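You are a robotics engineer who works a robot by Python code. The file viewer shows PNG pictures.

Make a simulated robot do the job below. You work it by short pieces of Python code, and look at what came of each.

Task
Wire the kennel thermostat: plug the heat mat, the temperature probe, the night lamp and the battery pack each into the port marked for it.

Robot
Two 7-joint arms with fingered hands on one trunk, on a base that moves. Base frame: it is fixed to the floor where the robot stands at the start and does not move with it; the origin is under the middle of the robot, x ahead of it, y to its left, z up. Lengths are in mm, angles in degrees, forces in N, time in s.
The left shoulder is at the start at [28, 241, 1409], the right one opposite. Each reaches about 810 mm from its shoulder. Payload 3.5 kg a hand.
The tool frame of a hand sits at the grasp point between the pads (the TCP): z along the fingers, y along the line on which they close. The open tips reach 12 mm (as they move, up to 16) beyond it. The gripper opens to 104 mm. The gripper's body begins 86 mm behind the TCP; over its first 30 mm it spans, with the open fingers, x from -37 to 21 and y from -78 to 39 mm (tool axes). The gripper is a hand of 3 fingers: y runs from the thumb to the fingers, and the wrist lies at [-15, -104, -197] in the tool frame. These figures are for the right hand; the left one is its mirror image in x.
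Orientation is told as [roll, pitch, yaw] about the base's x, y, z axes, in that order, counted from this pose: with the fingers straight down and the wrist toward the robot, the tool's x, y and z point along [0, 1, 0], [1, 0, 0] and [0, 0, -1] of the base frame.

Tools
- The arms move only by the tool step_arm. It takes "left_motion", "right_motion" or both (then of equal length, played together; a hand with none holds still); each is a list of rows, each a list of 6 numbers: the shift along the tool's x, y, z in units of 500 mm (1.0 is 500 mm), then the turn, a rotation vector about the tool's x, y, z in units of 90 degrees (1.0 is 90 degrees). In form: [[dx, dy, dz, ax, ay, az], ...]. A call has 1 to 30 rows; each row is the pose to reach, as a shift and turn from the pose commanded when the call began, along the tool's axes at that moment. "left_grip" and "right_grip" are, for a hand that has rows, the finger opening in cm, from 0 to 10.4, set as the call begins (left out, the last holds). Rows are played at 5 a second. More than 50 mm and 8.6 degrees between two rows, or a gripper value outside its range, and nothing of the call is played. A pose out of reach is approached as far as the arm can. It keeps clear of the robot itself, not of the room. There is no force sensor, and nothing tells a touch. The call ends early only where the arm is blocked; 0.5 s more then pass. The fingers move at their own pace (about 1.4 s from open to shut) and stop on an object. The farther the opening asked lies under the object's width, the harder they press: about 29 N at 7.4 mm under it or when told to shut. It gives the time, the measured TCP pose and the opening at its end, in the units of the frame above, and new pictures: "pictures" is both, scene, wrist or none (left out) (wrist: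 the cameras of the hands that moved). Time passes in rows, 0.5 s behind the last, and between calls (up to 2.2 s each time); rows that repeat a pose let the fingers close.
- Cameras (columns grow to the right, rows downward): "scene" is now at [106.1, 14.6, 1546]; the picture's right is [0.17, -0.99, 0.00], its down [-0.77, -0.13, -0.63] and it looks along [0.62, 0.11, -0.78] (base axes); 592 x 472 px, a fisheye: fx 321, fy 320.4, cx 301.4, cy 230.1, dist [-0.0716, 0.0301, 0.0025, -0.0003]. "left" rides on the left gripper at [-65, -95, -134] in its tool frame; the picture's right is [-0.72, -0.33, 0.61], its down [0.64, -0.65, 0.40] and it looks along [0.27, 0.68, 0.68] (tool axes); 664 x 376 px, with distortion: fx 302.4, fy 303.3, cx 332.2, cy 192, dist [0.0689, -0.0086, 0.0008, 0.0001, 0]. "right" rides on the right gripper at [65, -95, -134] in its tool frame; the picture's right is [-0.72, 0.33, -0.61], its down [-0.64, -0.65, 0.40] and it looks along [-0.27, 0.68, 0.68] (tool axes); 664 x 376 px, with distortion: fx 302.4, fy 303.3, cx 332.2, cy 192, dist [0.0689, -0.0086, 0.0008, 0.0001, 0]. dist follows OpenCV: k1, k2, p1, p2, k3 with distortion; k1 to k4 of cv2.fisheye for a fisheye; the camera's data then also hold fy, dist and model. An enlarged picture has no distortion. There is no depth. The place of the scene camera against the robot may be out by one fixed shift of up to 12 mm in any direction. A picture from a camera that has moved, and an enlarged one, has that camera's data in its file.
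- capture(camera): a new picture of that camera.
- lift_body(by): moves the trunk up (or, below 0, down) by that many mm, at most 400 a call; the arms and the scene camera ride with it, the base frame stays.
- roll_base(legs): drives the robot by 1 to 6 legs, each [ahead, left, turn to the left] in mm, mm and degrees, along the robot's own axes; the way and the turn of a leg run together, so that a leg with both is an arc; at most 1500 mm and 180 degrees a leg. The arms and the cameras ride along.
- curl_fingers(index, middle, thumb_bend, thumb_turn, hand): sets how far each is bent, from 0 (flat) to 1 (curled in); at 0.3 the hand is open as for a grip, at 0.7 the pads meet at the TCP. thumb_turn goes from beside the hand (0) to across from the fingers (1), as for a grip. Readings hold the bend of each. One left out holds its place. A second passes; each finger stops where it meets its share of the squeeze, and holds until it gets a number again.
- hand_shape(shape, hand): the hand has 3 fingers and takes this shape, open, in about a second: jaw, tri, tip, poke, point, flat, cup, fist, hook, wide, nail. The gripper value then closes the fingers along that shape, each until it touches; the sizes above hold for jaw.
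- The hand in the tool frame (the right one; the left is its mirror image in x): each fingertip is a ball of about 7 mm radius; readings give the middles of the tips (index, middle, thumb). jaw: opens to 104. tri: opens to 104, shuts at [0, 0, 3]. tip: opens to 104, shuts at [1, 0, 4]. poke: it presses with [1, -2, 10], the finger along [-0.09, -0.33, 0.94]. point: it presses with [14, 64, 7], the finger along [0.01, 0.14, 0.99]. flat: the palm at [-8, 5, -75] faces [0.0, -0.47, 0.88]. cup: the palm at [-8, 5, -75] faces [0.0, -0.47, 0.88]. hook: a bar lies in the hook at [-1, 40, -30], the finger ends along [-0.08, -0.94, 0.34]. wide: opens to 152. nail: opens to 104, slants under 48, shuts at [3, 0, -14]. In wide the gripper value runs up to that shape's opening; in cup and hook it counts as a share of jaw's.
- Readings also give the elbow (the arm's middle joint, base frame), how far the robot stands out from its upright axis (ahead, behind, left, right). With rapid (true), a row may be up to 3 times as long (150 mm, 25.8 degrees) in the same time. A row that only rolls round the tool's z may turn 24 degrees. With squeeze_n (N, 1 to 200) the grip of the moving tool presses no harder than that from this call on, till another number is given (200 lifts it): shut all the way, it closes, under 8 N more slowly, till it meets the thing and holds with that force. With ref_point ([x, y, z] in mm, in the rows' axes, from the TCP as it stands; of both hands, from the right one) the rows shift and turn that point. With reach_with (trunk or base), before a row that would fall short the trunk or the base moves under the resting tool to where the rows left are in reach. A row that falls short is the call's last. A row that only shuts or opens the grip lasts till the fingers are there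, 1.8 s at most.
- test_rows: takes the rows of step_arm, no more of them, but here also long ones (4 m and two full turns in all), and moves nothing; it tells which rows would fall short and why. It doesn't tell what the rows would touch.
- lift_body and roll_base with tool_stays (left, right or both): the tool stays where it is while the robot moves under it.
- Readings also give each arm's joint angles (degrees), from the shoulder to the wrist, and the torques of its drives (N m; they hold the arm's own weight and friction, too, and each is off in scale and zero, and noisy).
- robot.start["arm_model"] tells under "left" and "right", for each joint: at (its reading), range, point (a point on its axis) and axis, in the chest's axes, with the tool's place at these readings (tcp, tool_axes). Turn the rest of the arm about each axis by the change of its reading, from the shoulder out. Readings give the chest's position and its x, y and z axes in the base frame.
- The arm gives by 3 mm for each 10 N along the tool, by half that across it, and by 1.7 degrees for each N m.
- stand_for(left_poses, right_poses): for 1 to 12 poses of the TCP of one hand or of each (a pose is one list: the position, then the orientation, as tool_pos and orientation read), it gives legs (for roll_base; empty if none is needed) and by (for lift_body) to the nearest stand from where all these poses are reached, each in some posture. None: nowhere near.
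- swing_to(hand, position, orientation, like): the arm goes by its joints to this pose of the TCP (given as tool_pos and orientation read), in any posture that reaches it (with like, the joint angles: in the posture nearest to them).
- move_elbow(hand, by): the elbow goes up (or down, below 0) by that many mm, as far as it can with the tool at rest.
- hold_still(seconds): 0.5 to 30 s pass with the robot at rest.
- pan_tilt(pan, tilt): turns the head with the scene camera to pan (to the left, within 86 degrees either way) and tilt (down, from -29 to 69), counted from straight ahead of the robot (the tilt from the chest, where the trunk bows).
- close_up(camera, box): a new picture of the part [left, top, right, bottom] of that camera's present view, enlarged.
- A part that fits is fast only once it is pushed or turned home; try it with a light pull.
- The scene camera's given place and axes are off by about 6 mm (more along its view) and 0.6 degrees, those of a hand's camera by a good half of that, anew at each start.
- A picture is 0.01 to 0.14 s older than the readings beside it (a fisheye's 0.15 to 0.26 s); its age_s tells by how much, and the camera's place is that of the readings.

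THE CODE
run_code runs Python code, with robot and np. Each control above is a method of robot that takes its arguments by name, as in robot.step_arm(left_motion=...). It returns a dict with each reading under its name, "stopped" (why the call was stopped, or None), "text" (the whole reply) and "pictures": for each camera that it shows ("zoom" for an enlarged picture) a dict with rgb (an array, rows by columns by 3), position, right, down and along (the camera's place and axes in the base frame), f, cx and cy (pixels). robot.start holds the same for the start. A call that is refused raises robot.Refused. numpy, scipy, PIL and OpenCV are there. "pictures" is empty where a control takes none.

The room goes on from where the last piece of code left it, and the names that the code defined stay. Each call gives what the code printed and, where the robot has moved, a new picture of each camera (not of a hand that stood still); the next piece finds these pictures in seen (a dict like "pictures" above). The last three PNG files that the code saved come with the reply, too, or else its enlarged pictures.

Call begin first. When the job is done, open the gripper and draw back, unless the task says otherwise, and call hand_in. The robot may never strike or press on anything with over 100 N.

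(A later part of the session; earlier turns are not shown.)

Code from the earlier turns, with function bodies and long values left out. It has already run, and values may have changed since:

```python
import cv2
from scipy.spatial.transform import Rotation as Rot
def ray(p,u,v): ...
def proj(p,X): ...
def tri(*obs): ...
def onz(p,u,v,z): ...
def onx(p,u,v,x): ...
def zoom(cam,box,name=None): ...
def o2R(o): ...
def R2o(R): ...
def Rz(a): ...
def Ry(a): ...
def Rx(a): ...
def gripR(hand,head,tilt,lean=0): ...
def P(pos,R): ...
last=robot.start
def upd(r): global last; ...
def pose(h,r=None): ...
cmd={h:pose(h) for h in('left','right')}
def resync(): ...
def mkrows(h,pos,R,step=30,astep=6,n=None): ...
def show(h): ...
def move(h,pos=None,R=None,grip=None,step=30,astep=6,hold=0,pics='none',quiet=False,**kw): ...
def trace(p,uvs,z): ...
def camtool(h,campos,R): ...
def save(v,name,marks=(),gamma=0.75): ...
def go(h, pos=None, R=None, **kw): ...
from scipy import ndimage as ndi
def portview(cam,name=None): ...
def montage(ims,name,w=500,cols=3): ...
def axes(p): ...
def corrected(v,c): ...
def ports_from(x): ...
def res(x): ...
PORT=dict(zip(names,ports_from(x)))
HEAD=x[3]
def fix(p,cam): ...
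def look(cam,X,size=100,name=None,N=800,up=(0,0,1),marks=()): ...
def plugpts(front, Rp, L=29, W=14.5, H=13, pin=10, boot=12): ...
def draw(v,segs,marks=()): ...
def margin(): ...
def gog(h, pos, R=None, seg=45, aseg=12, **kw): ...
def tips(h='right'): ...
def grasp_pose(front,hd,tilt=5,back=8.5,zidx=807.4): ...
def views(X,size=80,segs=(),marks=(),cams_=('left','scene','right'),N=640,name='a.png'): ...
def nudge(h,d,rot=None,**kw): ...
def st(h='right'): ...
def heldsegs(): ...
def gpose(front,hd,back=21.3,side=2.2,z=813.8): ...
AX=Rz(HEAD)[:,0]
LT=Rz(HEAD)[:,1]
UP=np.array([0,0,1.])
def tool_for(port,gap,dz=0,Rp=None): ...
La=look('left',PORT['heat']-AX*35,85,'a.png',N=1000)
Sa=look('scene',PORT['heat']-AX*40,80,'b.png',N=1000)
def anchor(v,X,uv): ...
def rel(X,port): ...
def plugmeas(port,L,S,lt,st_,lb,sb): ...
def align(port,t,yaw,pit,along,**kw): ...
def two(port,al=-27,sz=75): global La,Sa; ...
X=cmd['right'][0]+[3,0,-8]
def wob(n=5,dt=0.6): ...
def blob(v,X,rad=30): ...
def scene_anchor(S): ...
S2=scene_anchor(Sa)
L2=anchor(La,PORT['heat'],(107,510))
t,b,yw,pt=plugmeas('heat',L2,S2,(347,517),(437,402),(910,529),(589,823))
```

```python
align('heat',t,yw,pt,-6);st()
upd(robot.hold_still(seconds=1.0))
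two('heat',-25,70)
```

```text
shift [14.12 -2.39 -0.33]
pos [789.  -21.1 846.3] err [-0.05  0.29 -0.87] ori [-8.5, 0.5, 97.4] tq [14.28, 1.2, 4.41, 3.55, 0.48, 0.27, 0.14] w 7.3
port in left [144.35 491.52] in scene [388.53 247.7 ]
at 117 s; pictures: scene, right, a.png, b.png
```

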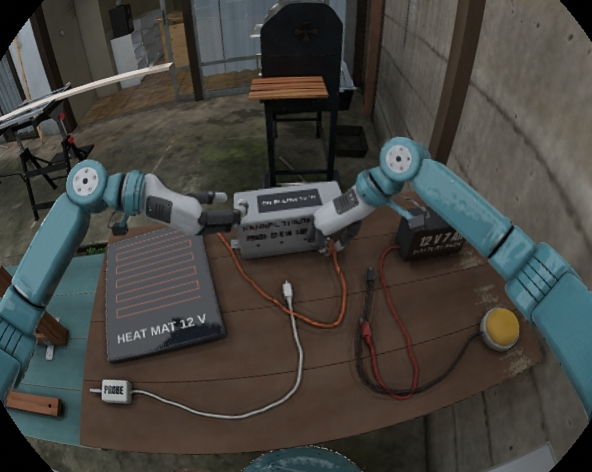

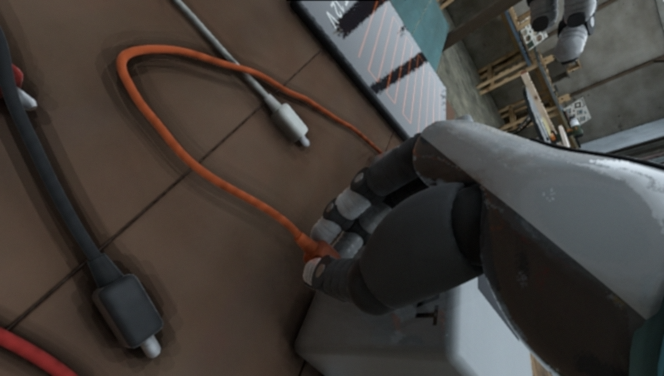

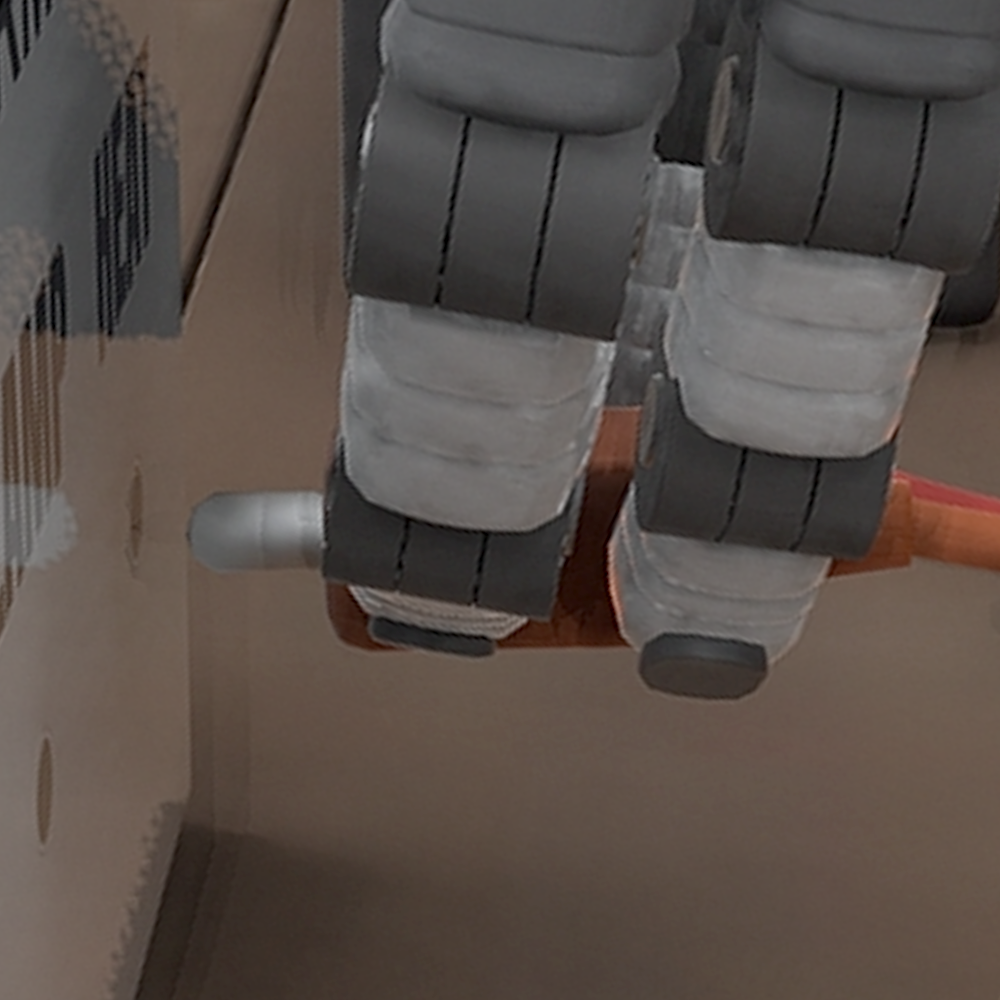

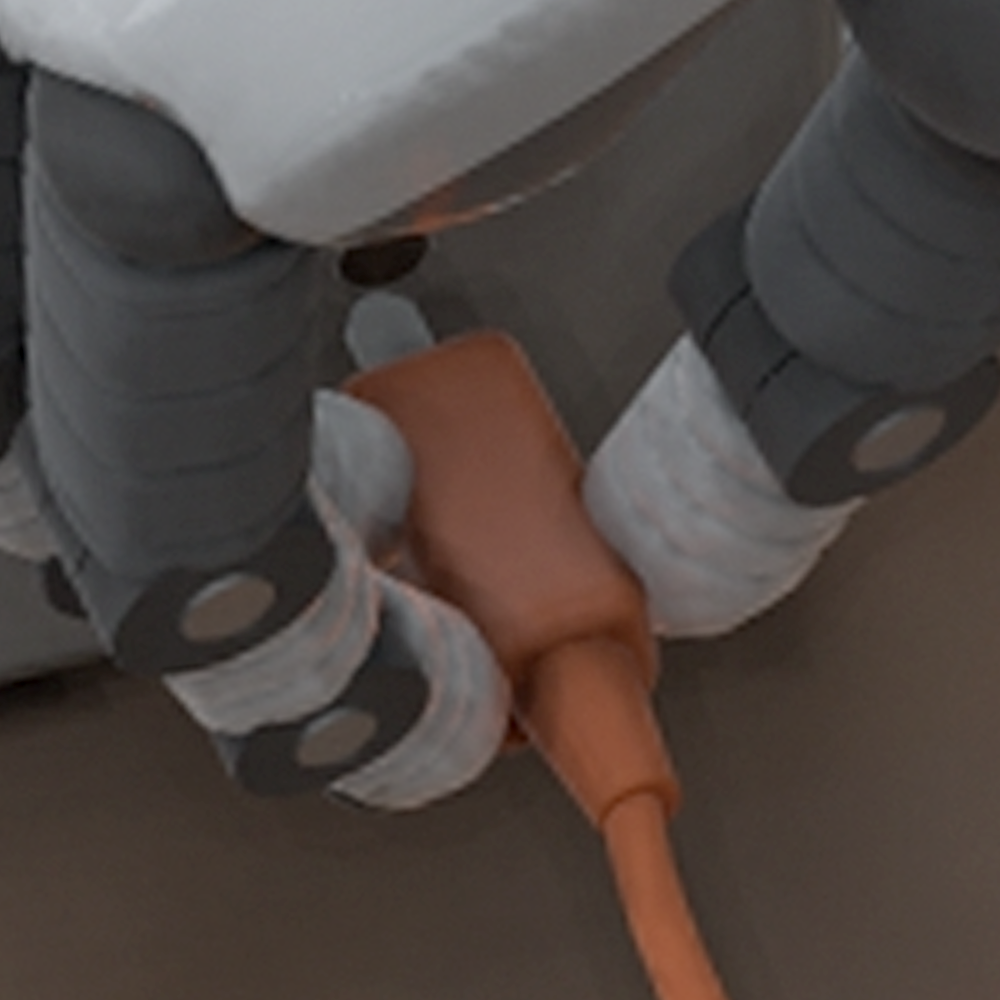

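```python
S2=anchor(Sa,PORT['heat'],(383,258));L2=anchor(La,PORT['heat'],(136,517))
t,b,yw,pt=plugmeas('heat',L2,S2,(227,531),(386,331),(913,521),(640,812))
print(last['right_fingertips'],last['right_bend'])
```

```text
tipc [-6.62  1.94 -0.12] [0.0, 0.0] boot [-54.4   -0.59   0.81] [0.0, 0.0] len 47.9 yaw 3.0 pitch(up) -1.1
[[7.1, 9.4, 4.1], [-11.2, 11.3, 3.4], [-0.7, -12.6, 3.1]] [0.68, 0.67, 0.66, 1.0]
at 117 s; pictures: none, as the robot has not moved
```

```python
align('heat',t,yw*0.6,pt*0.6,-4.0);st()
upd(robot.hold_still(seconds=1.0))
two('heat',-22,65)
print(last['right_fingertips'],last['right_bend'])
```

```text
shift [ 2.61 -1.   -0.23]
pos [791.7 -22.6 847.2] err [-0.05 -0.5   0.26] ori [-8.9, 0.4, 95.6] tq [14.58, 0.63, 4.44, 3.39, 0.51, 0.26, 0.08] w 7.3
port in left [163.12 490.87] in scene [394.77 260.71]
[[5.0, 11.0, 3.6], [-11.5, 10.3, 4.5], [0.5, -12.6, 2.9]] [0.67, 0.68, 0.66, 1.0]
at 119 s; pictures: scene, a.png, b.png
```

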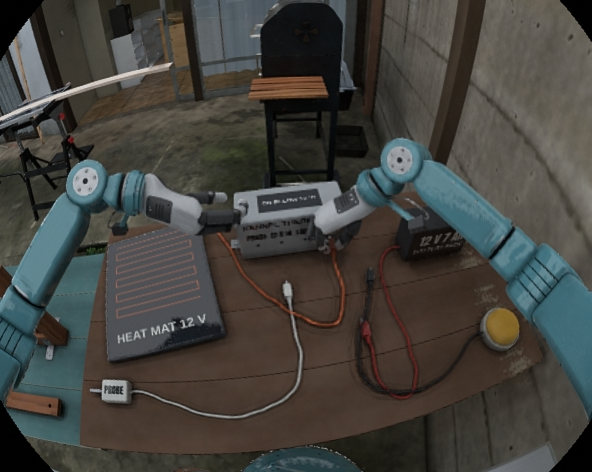

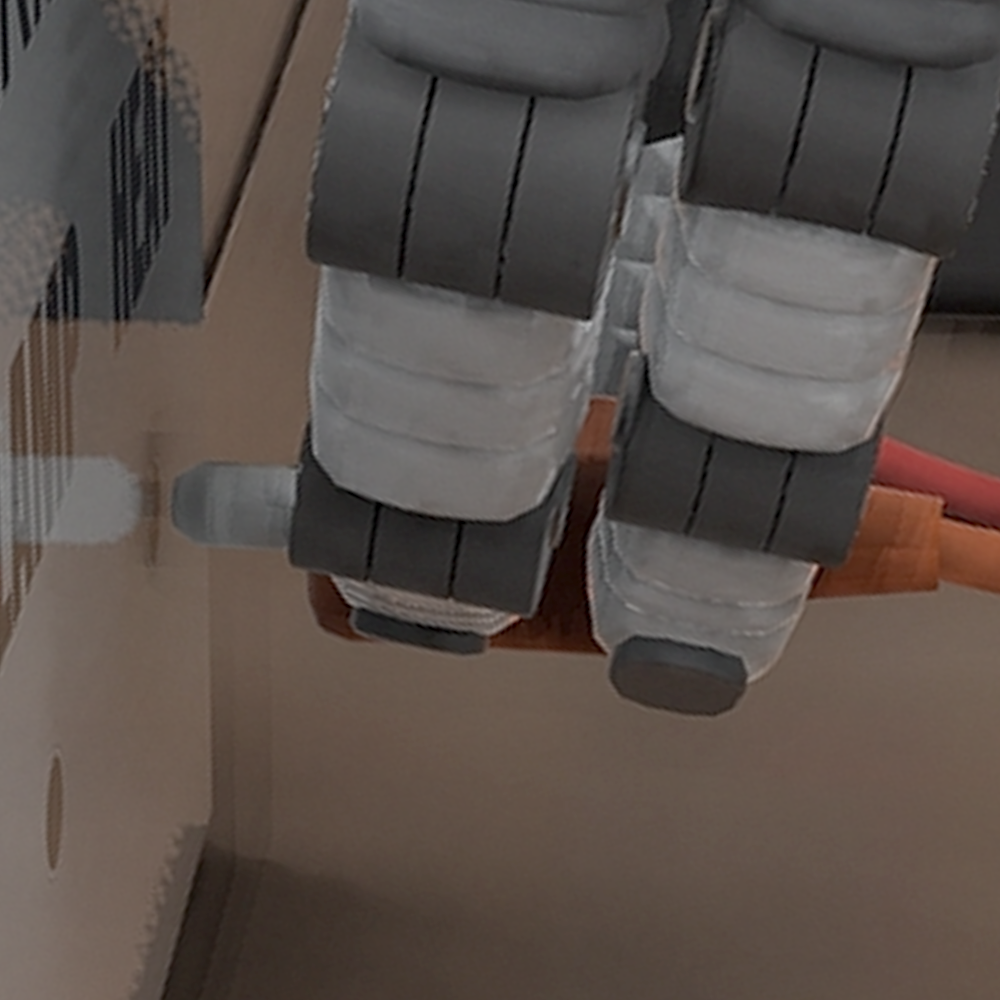

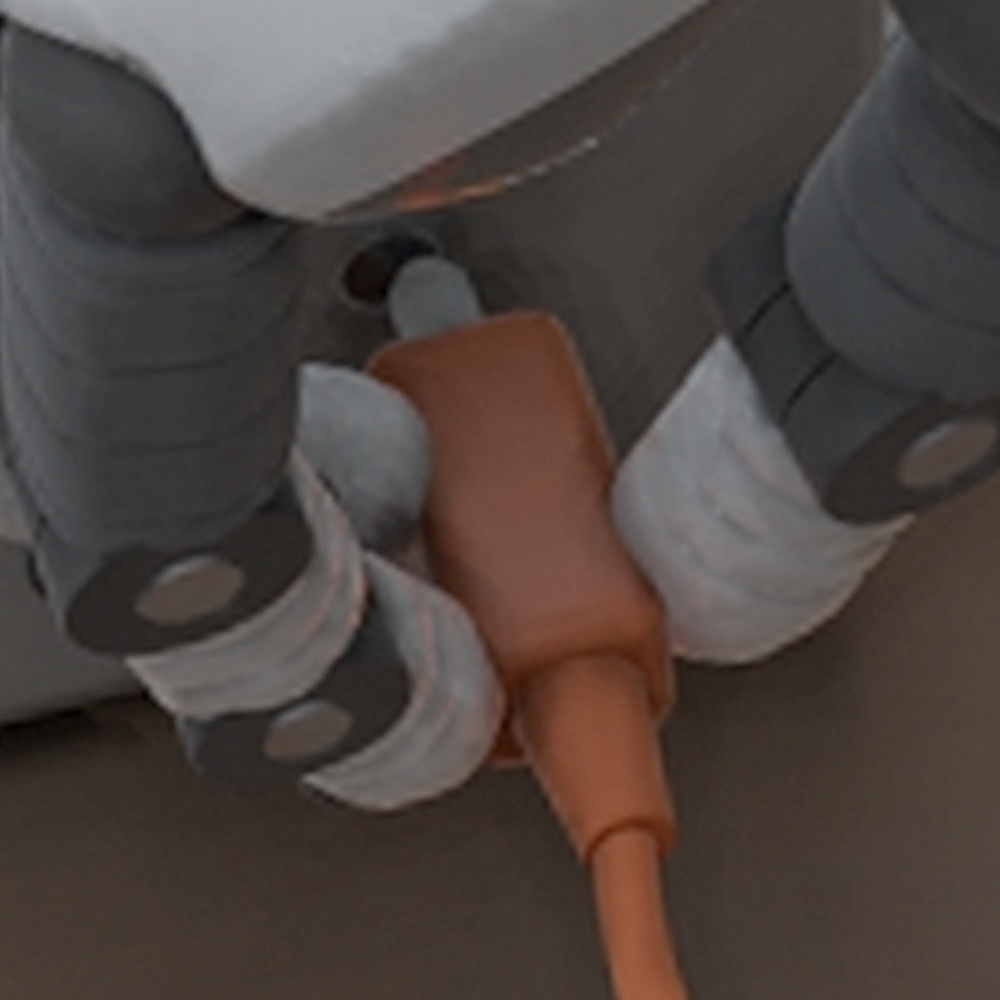

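```python
nudge('right',-AX*8,step=3,hold=1,quiet=True);st()
X=cmd['right'][0]+[3,0,-8]
def meas1():
    v=look('scene',X,70,N=500);a=v['rgb'].astype(float)
    m=(a[...,0]>1.45*a[...,2])&(a[...,0]>60);m[385:]=0
    lab,k=ndi.label(m);m=lab==(1+np.argmax(ndi.sum(m,lab,range(1,k+1))))
    ys,xs=np.nonzero(m);C=np.cov(xs,ys);ang=0.5*np.degrees(np.arctan2(2*C[0,1],C[1,1]-C[0,0]))
    print('c %.2f %.2f mm ang %.1f'%(xs.mean()*.14,ys.mean()*.14,ang),last['right_fingertips'],last['right_grip_width'])
    return draw(v,[])
def wob2(n=6):
    ims=[]
    for i in range(n):
        nudge('right',AX*(1 if i%2 else -1),hold=1,quiet=True);ims.append(meas1())
    return ims
wob2()
nudge('right',[0,0,0],grip=0.95,hold=5,quiet=True,squeeze_n=200);print('0.95');meas1()
montage(wob2(),'a.png')
```

```text
pos [784.  -22.8 846.7] err [ 0.2   0.19 -0.24] ori [-9.0, 0.4, 95.7] tq [13.72, 1.45, 4.58, 3.42, 0.46, 0.27, 0.15] w 7.2
c 37.35 32.68 mm ang 17.8 [[5.0, 11.0, 3.6], [-11.5, 10.3, 4.5], [-1.1, -13.0, 2.6]] 7.2
c 37.39 33.32 mm ang 18.1 [[5.0, 11.0, 3.6], [-11.5, 10.3, 4.5], [-1.1, -13.0, 2.6]] 7.2
c 37.42 32.68 mm ang 17.9 [[5.0, 11.0, 3.6], [-11.5, 10.3, 4.5], [-1.1, -13.0, 2.6]] 7.3
c 37.30 33.23 mm ang 19.2 [[5.0, 11.0, 3.6], [-11.5, 10.3, 4.5], [-1.1, -13.0, 2.6]] 7.7
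c 37.23 32.51 mm ang 18.8 [[5.0, 11.0, 3.6], [-11.5, 10.3, 4.5], [-1.1, -13.0, 2.6]] 7.7
c 37.31 33.18 mm ang 19.1 [[5.0, 11.0, 3.6], [-11.5, 10.3, 4.5], [-1.1, -13.0, 2.6]] 7.7
0.95
c 37.23 32.21 mm ang 19.6 [[5.0, 12.1, 4.3], [-11.3, 10.8, 4.8], [-0.1, -13.9, 2.2]] 11.5
c 37.80 32.98 mm ang 17.8 [[6.1, 10.8, 3.5], [-10.4, 10.1, 4.2], [-0.8, -13.0, 2.1]] 10.2
c 37.73 32.81 mm ang 19.3 [[5.4, 10.8, 4.2], [-11.0, 11.1, 3.9], [-0.8, -13.0, 2.1]] 11.4
c 37.61 33.36 mm ang 18.1 [[5.4, 10.8, 4.2], [-10.6, 9.8, 4.3], [-0.2, -13.1, 2.6]] 9.6
c 37.33 32.63 mm ang 17.6 [[6.3, 11.2, 4.5], [-10.6, 9.8, 4.3], [-0.2, -13.1, 2.6]] 9.7
c 37.43 33.81 mm ang 18.5 [[6.0, 11.3, 4.5], [-10.6, 9.8, 4.3], [-0.2, -13.1, 2.6]] 10.4
c 37.62 32.74 mm ang 18.2 [[6.0, 11.3, 4.5], [-11.4, 10.7, 4.9], [-0.4, -14.1, 2.9]] 10.0
at 130 s; pictures: scene, right, a.png
```

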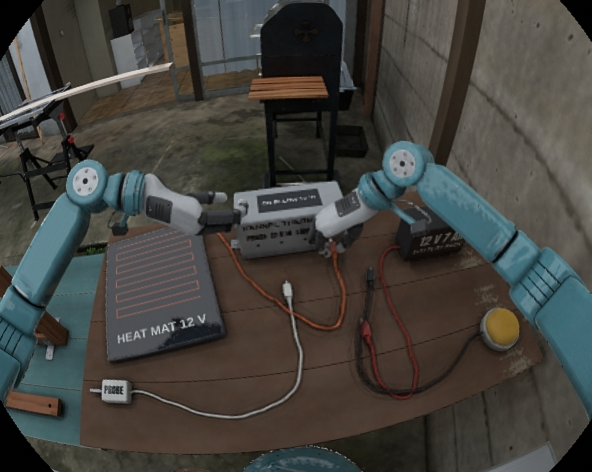

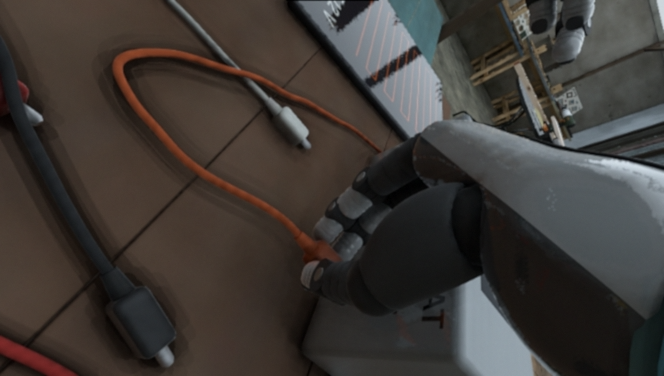

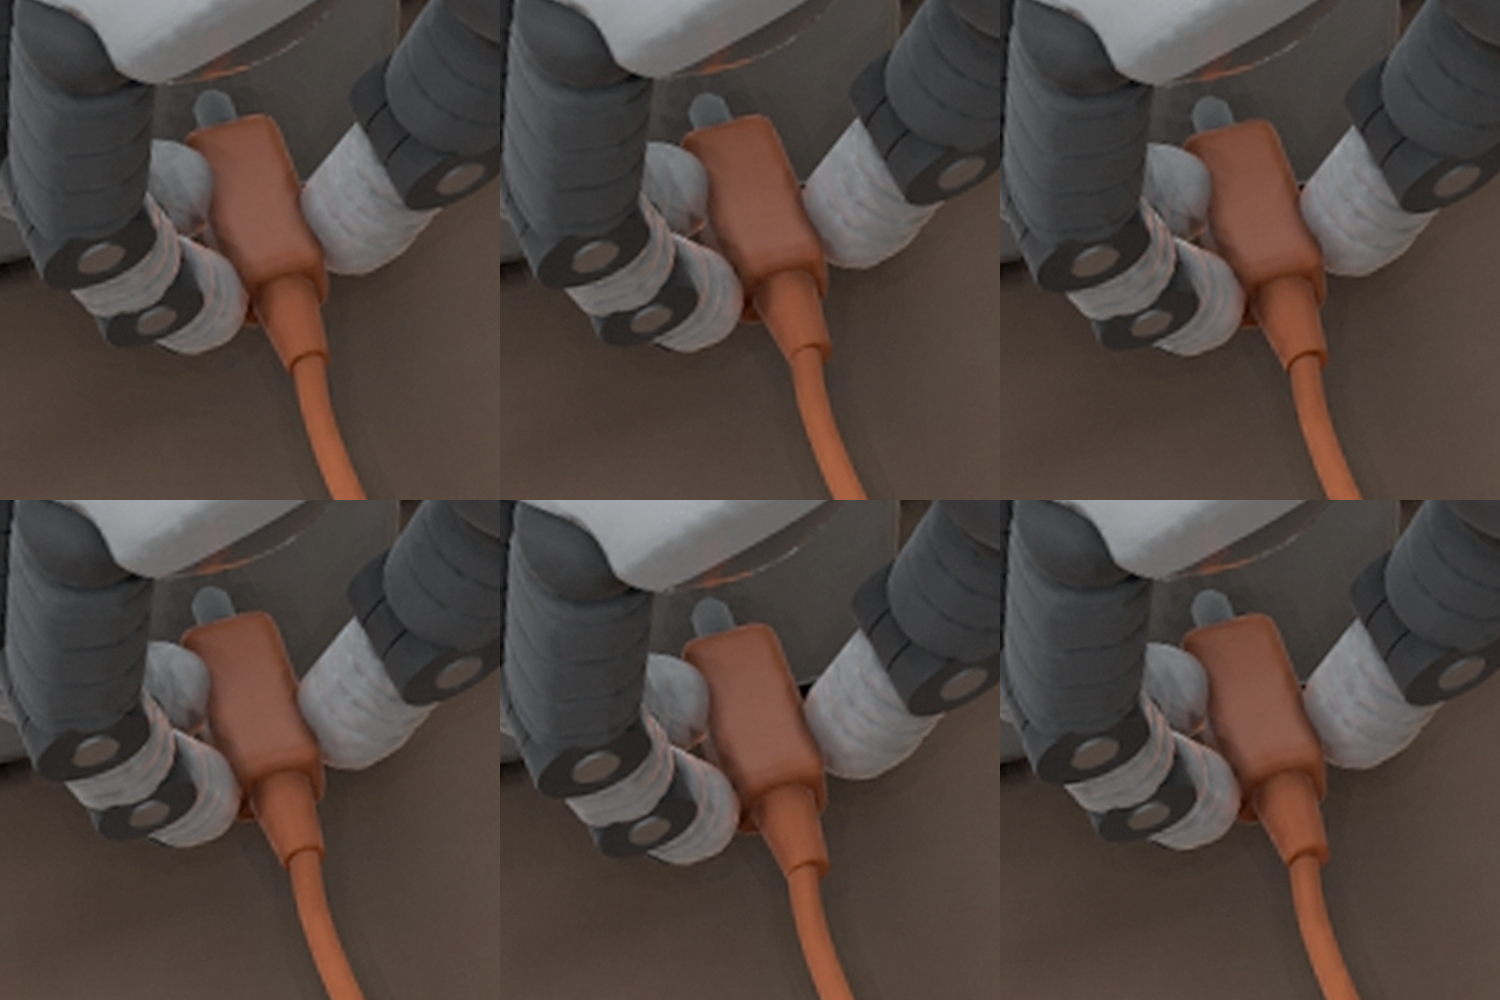

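```python
nudge('right',[0,0,0],grip=0.0,hold=5,quiet=True,squeeze_n=20);meas1()
nudge('right',AX*4,rot=Rz(2.5),astep=0.5,hold=3,quiet=True);meas1()
upd(robot.hold_still(seconds=1.0));meas1()
two('heat',-25,70)
```

```text
c 36.98 32.80 mm ang 16.5 [[5.1, 10.5, 4.3], [-10.6, 10.3, 4.0], [0.5, -12.1, 2.6]] 8.3
c 35.45 31.46 mm ang 18.2 [[5.1, 10.5, 4.3], [-10.6, 10.3, 4.0], [0.5, -12.1, 2.6]] 8.3
c 35.68 31.20 mm ang 18.3 [[5.1, 10.5, 4.3], [-10.6, 10.3, 4.0], [0.5, -12.1, 2.6]] 8.3
port in left [144.35 491.53] in scene [388.53 247.7 ]
at 134 s; pictures: scene, right, a.png, b.png
```

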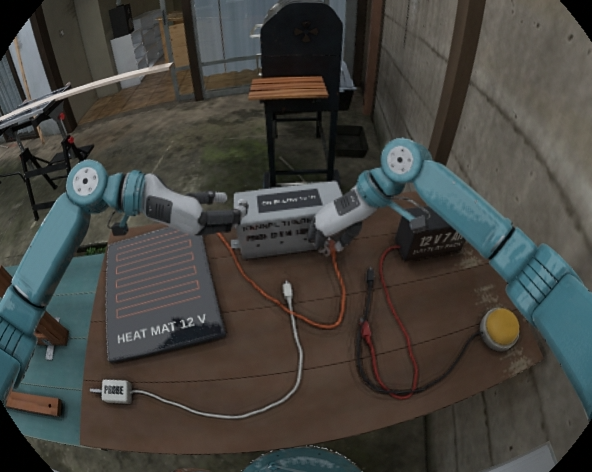

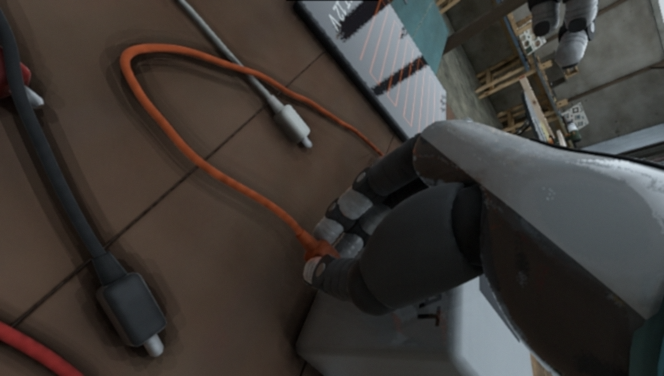

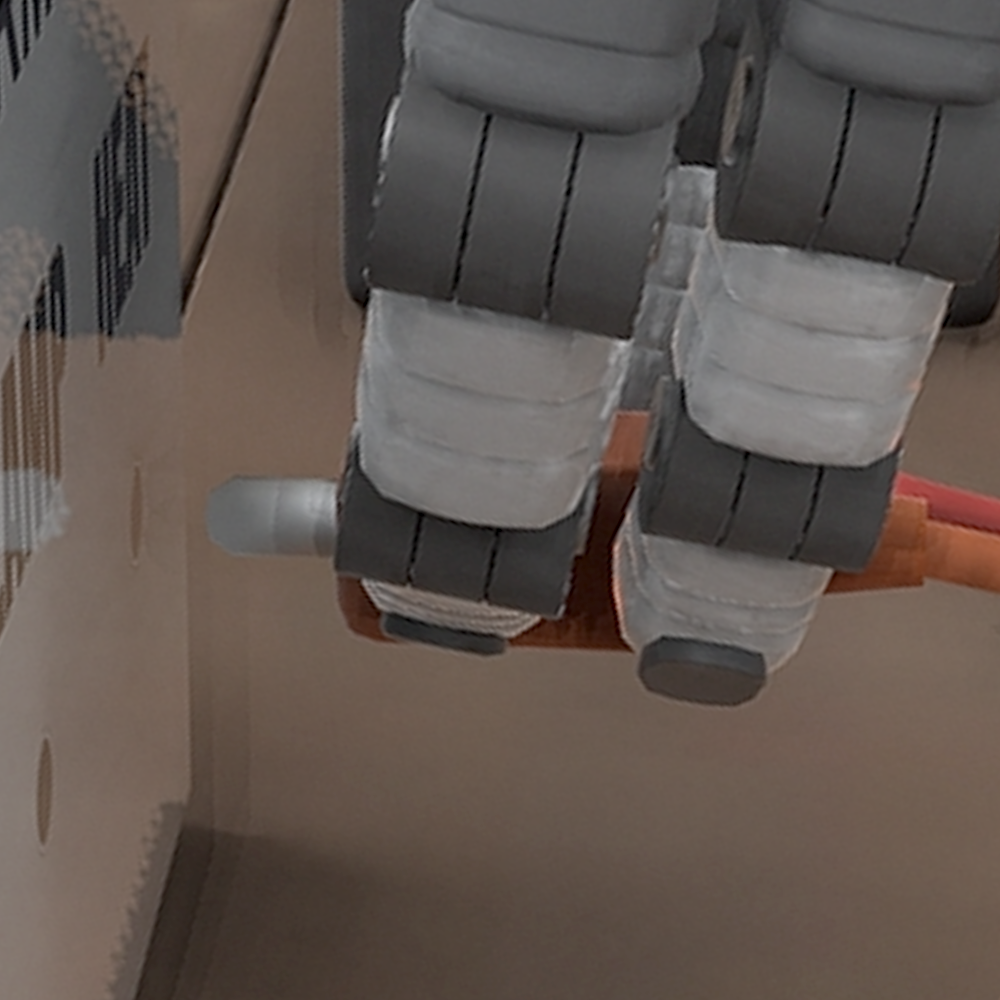

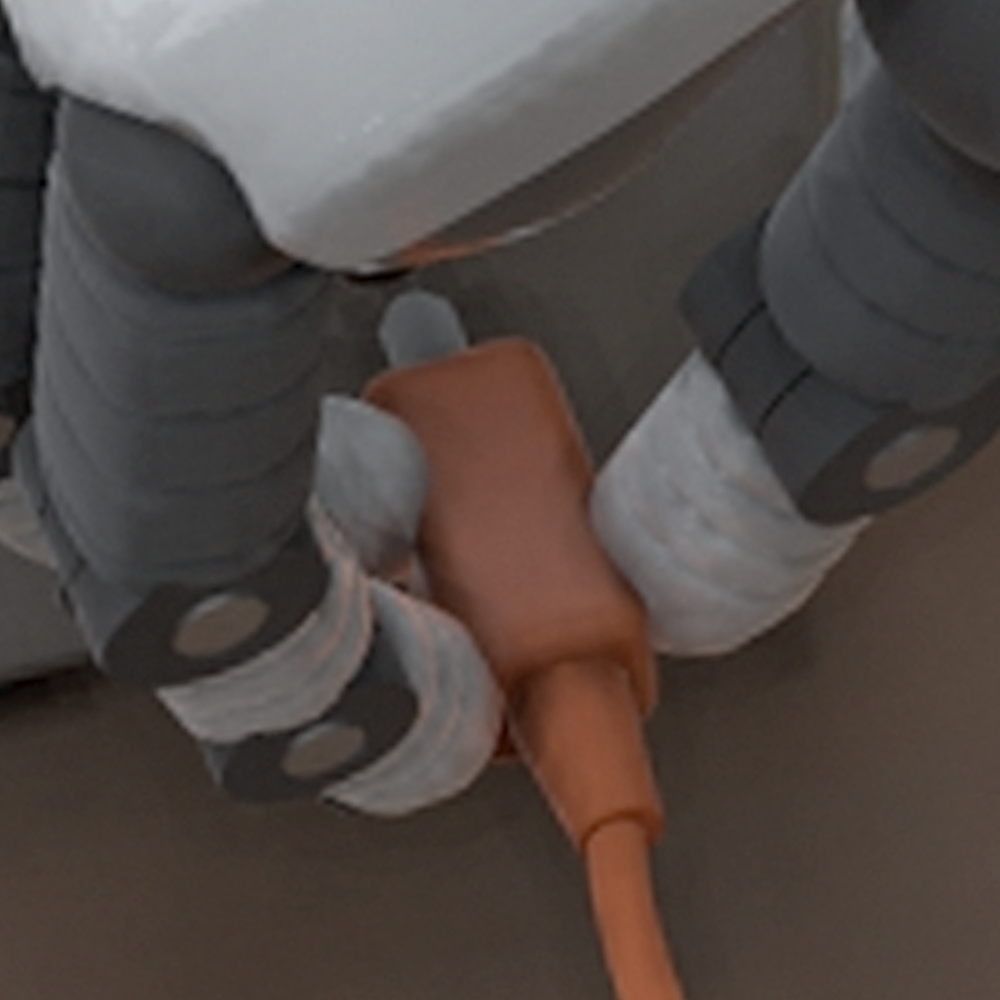

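```python
S2=anchor(Sa,PORT['heat'],(383,258));L2=anchor(La,PORT['heat'],(137,515))
t,b,yw,pt=plugmeas('heat',L2,S2,(244,515),(421,331),(926,541),(623,838))
def align(port,t,yaw,pit,along,**kw):
    Rc=Rz(HEAD)@Ry(pit)@Rz(-yaw)@Rz(HEAD).T
    p,R=pose('right')
    d=Rc@(p-t)+PORT[port]+AX*along-p
    print('shift',Rz(HEAD).T@d)
    return nudge('right',d,rot=Rc,step=2,astep=0.5,hold=3,quiet=True,**kw)
align('heat',t,yw*0.7,pt*0.7,-4.0);st()
upd(robot.hold_still(seconds=0.6))
two('heat',-22,65)
```

```text
tipc [-7.52 -0.39  0.02] [0.0, 0.0] boot [-55.29   0.93  -0.26] [0.0, 0.0] len 47.8 yaw -1.6 pitch(up) 0.3
shift [ 3.48 -0.17  0.1 ]
pos [791.  -22.7 846.8] err [-0.26 -0.38 -0.24] ori [-8.8, 0.4, 99.1] tq [14.64, 1.07, 4.59, 3.41, 0.48, 0.25, 0.11] w 8.8
port in left [163.11 490.91] in scene [394.77 260.71]
at 136 s; pictures: scene, right, a.png, b.png
```

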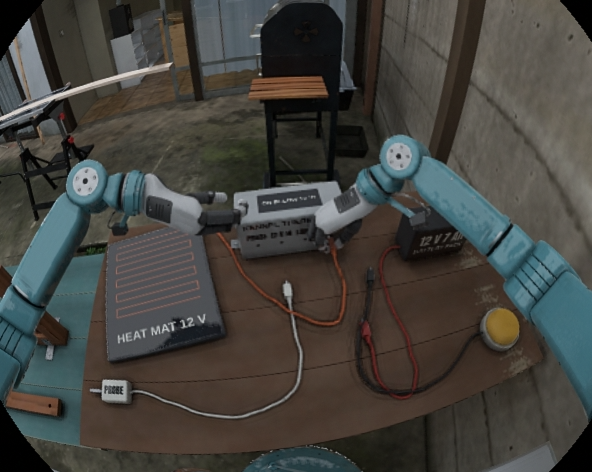

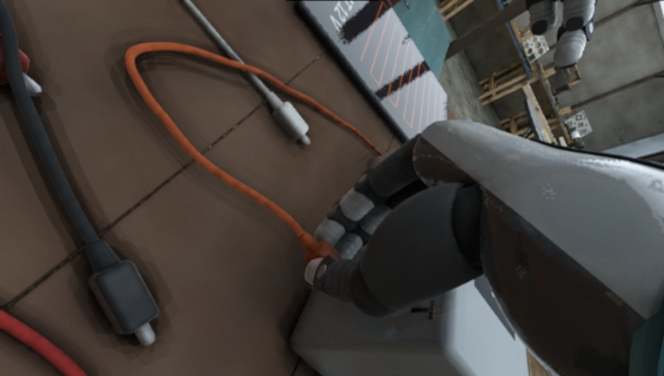

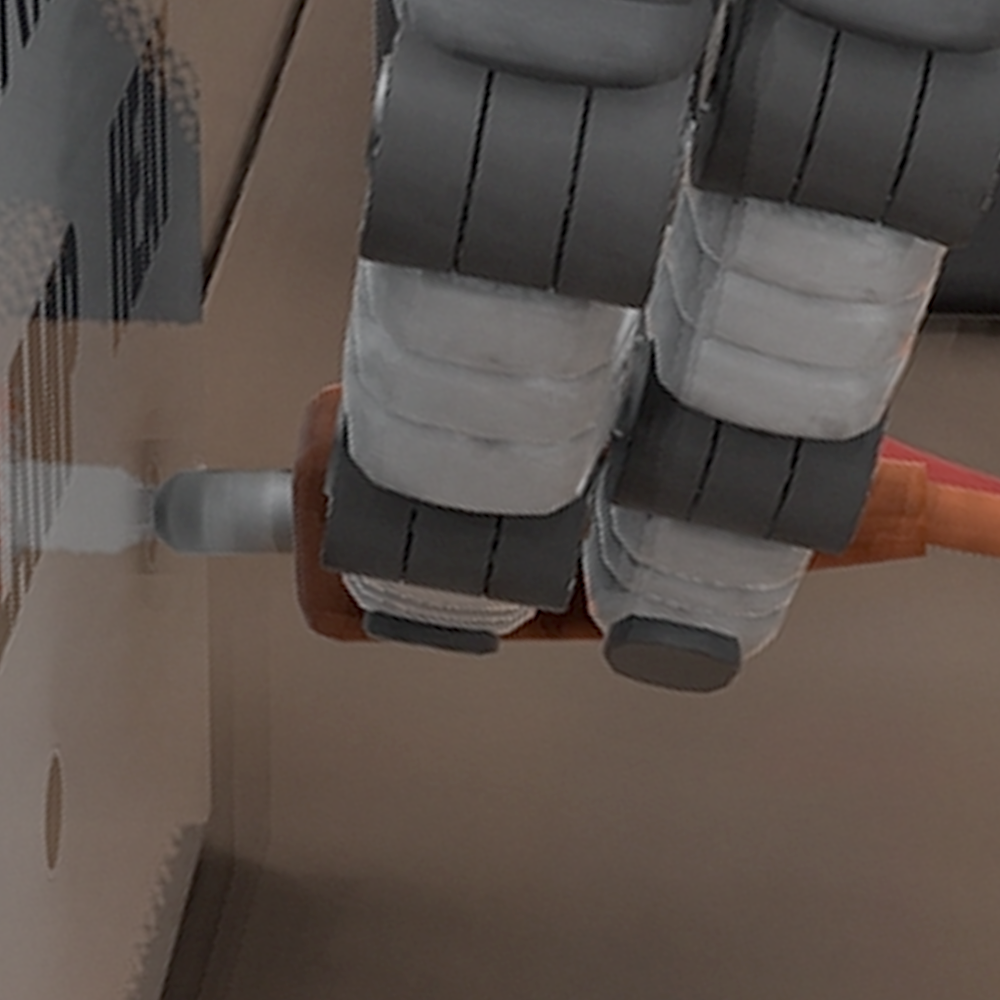

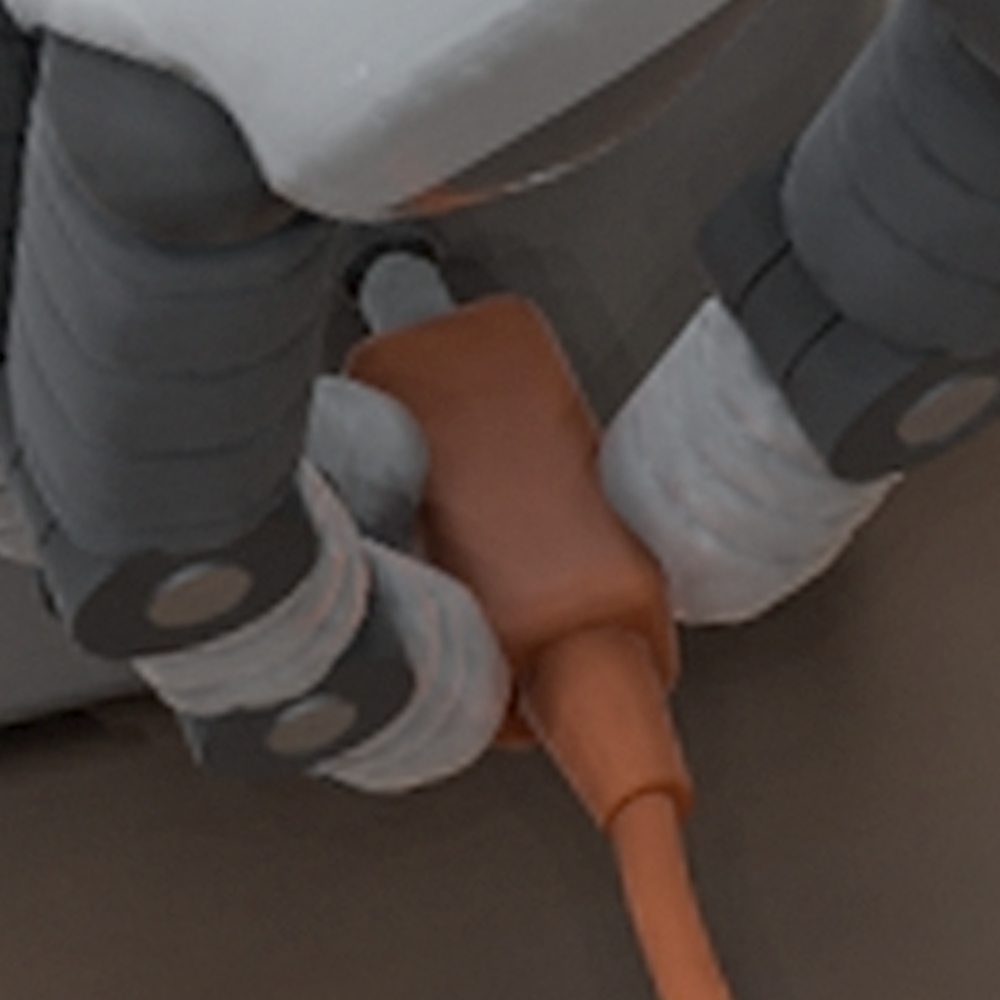

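```python
nudge('right',AX*3,step=1.5,hold=1,quiet=True);st()
nudge('right',AX*3,step=1.5,hold=1,quiet=True);st()
def chk(port,al=-18,sz=60,name='a.png'):
    return views(PORT[port]+AX*al,sz,cams_=('left','scene'),N=800,name=name)
W=chk('heat')
```

```text
pos [794.  -21.5 846.1] err [-0.24  0.49 -0.94] ori [-8.8, 0.4, 99.1] tq [15.67, 1.19, 4.92, 2.96, 0.4, 0.71, -0.02] w 8.8
pos [796.3 -21.1 846.5] err [-0.92  0.56 -0.54] ori [-8.7, 0.3, 99.1] tq [16.52, 0.41, 5.18, 2.9, 0.03, 1.13, -0.11] w 8.8
at 138 s; pictures: scene, right, a.png
```

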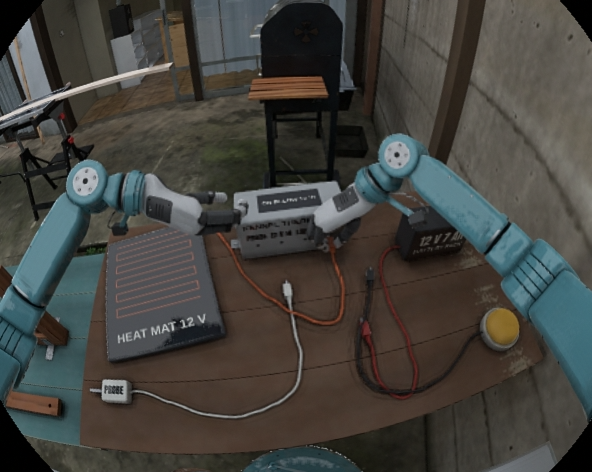

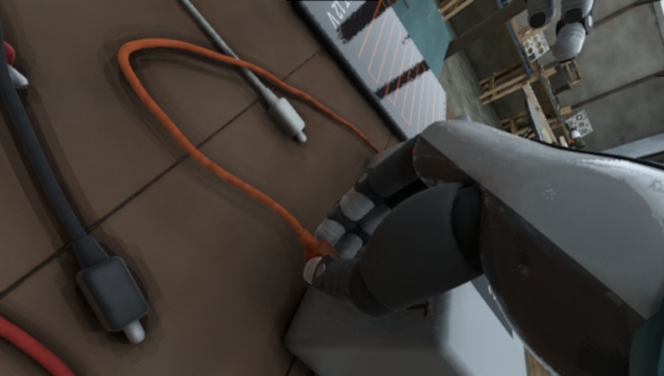

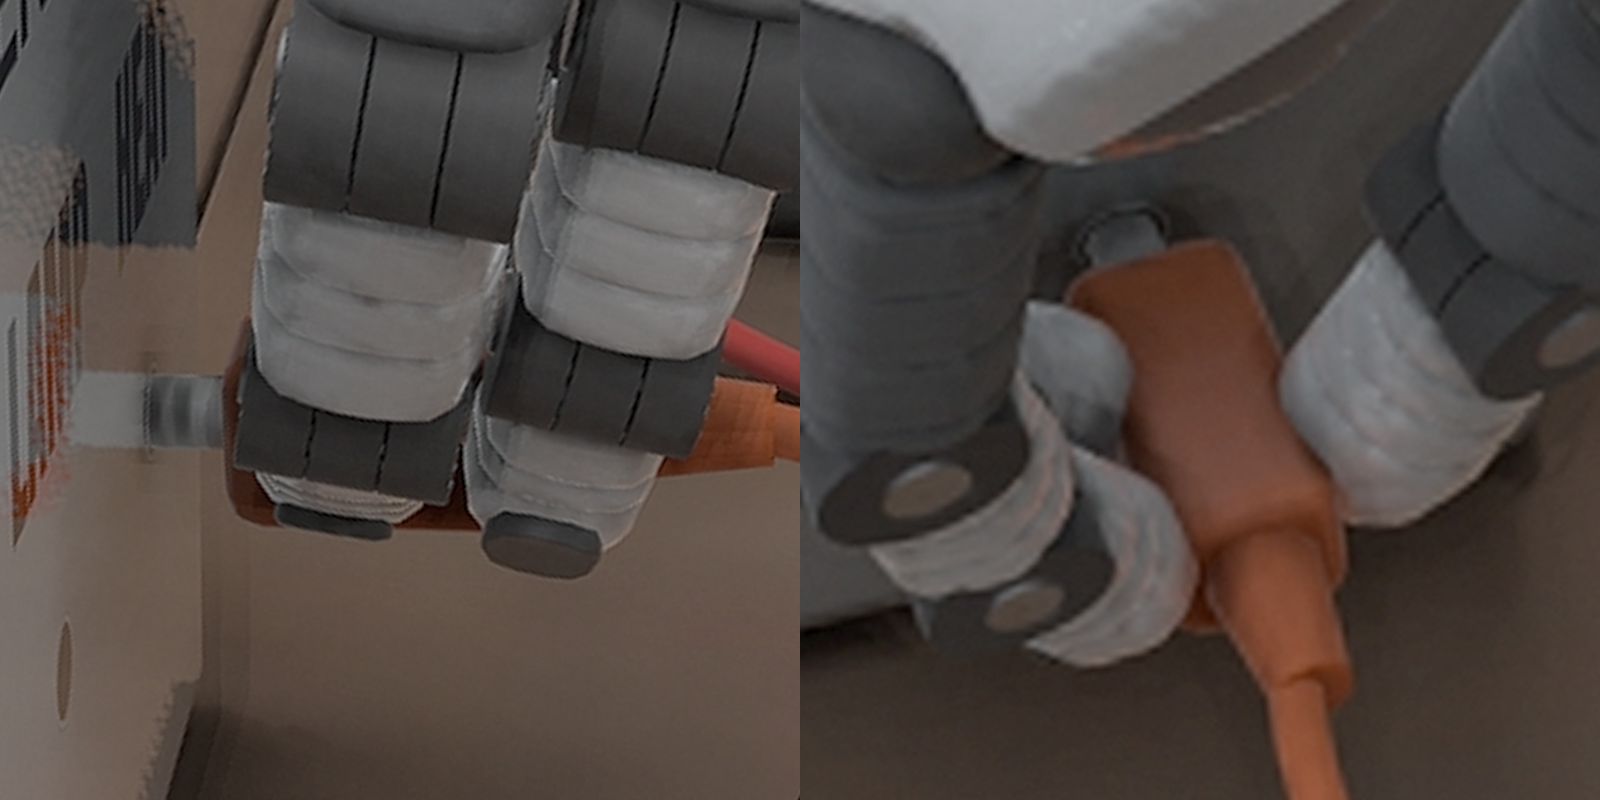

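```python
AM=robot.start['arm_model']
def jac(h):
    m=AM[h];q=np.array(last[h+'_joint angles'])-m['at'];T=np.eye(3);o=np.zeros(3);ax=[];pt=[]
    for i in range(7):
        a=T@np.array(m['axis'][i]);p=T@np.array(m['point'][i])+o;ax.append(a);pt.append(p)
        Rr=Rot.from_rotvec(a/np.linalg.norm(a)*q[i],degrees=True).as_matrix();T=Rr@T;o=Rr@(o-p)+p
    tcp=T@np.array(m['tcp'])+o;C=np.array(last['chest axes']).T
    return np.array([C@np.cross(a,(tcp-p)/1000) for a,p in zip(ax,pt)])
def tq(h='right'): return np.array(last[h+'_joint torques'])
def force(t0,h='right'):
    w=1/np.array([.4,.4,.2,.2,.06,.06,.05]);J=jac(h)
    return Rz(HEAD).T@np.linalg.lstsq(J*w[:,None],(tq(h)-t0)*w,rcond=None)[0]
T0=np.array([14.4,1.15,4.5,3.42,0.48,0.26,0.11])
print(force(T0))
def push(d,n=1):
    for i in range(n):
        nudge('right',AX*d,step=1.0,hold=1,quiet=True);p=pose('right')[0]
        print('cmd %.1f at'%rel(cmd['right'][0],CUR)[0],rel(p,CUR),'F',force(T0),'w',last['right_grip_width'])
CUR='heat'
push(2,3)
W=chk('heat')
```

```text
[ 4.55  0.37 -0.37]
cmd -26.0 at [-28.06   2.96   6.72] F [ 5.94  0.03 -0.69] w 8.9
cmd -24.0 at [-27.99   2.75   6.92] F [ 7.88 -0.78 -0.87] w 8.9
cmd -22.0 at [-25.5    2.47   7.02] F [ 9.31 -0.24 -1.08] w 8.7
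at 140 s; pictures: scene, right, a.png
```

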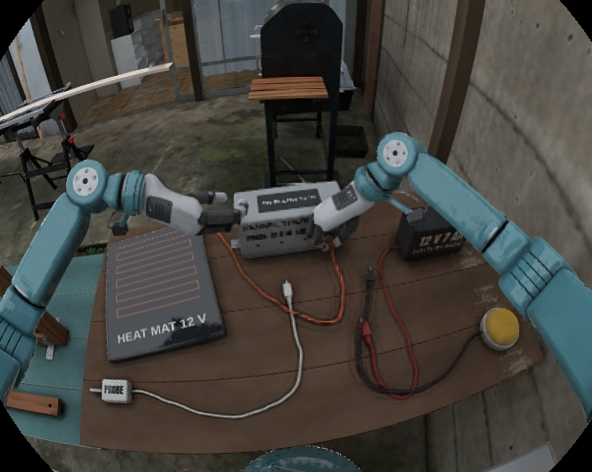

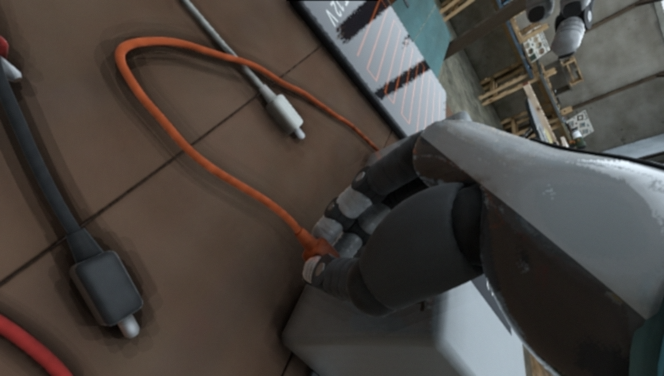

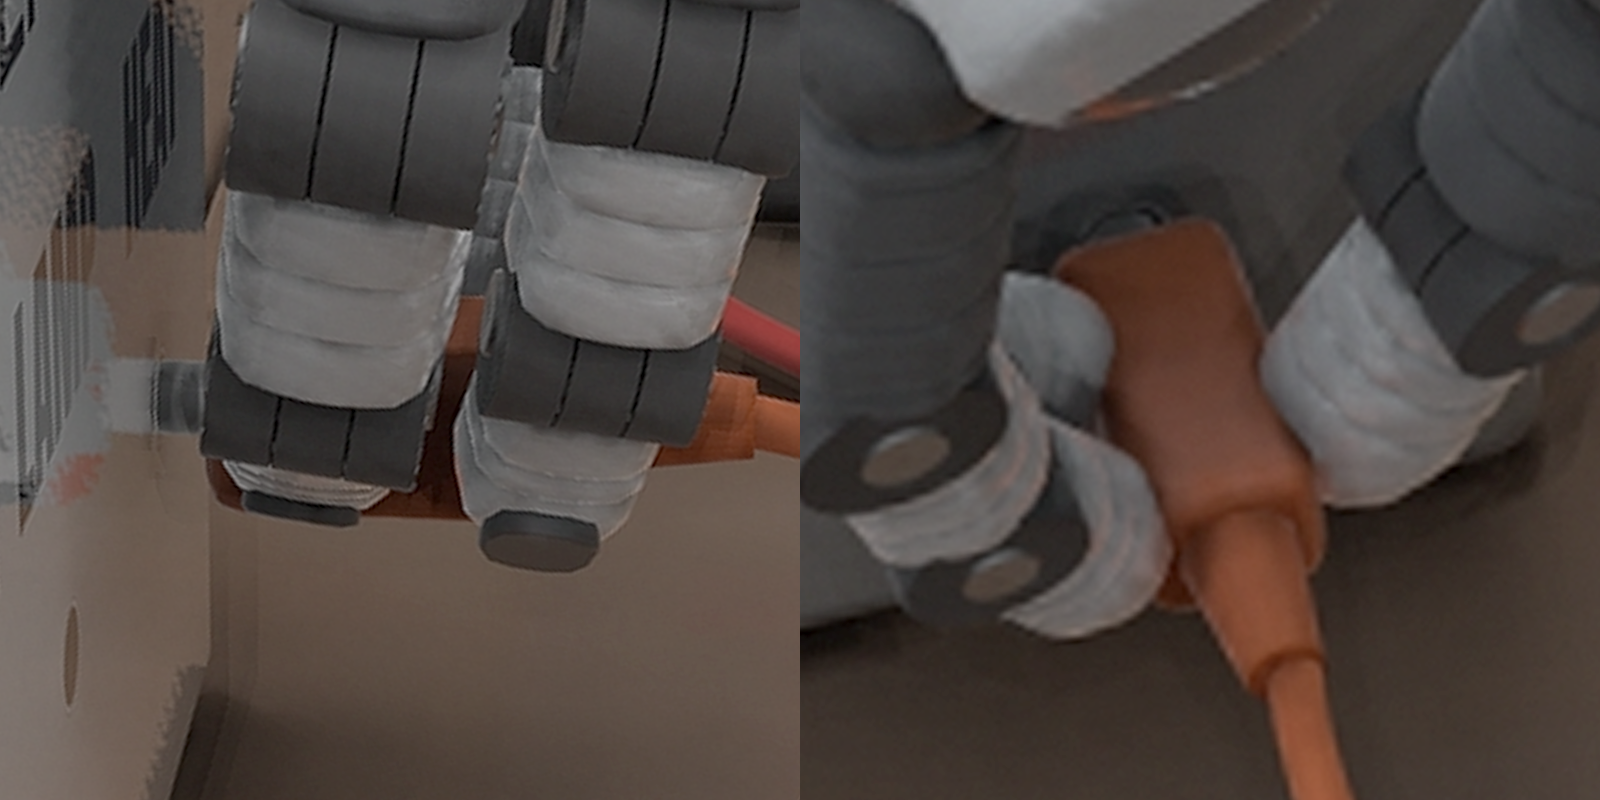

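```python
push(2,3)
W=chk('heat')
```

```text
cmd -20.0 at [-22.52   3.05   7.12] F [ 7.73  0.65 -1.18] w 8.2
cmd -18.0 at [-21.67   2.55   7.92] F [ 9.    0.43 -0.81] w 8.2
cmd -16.0 at [-21.06   2.58   6.82] F [12.51  1.05 -1.64] w 8.1
at 142 s; pictures: scene, right, a.png
```

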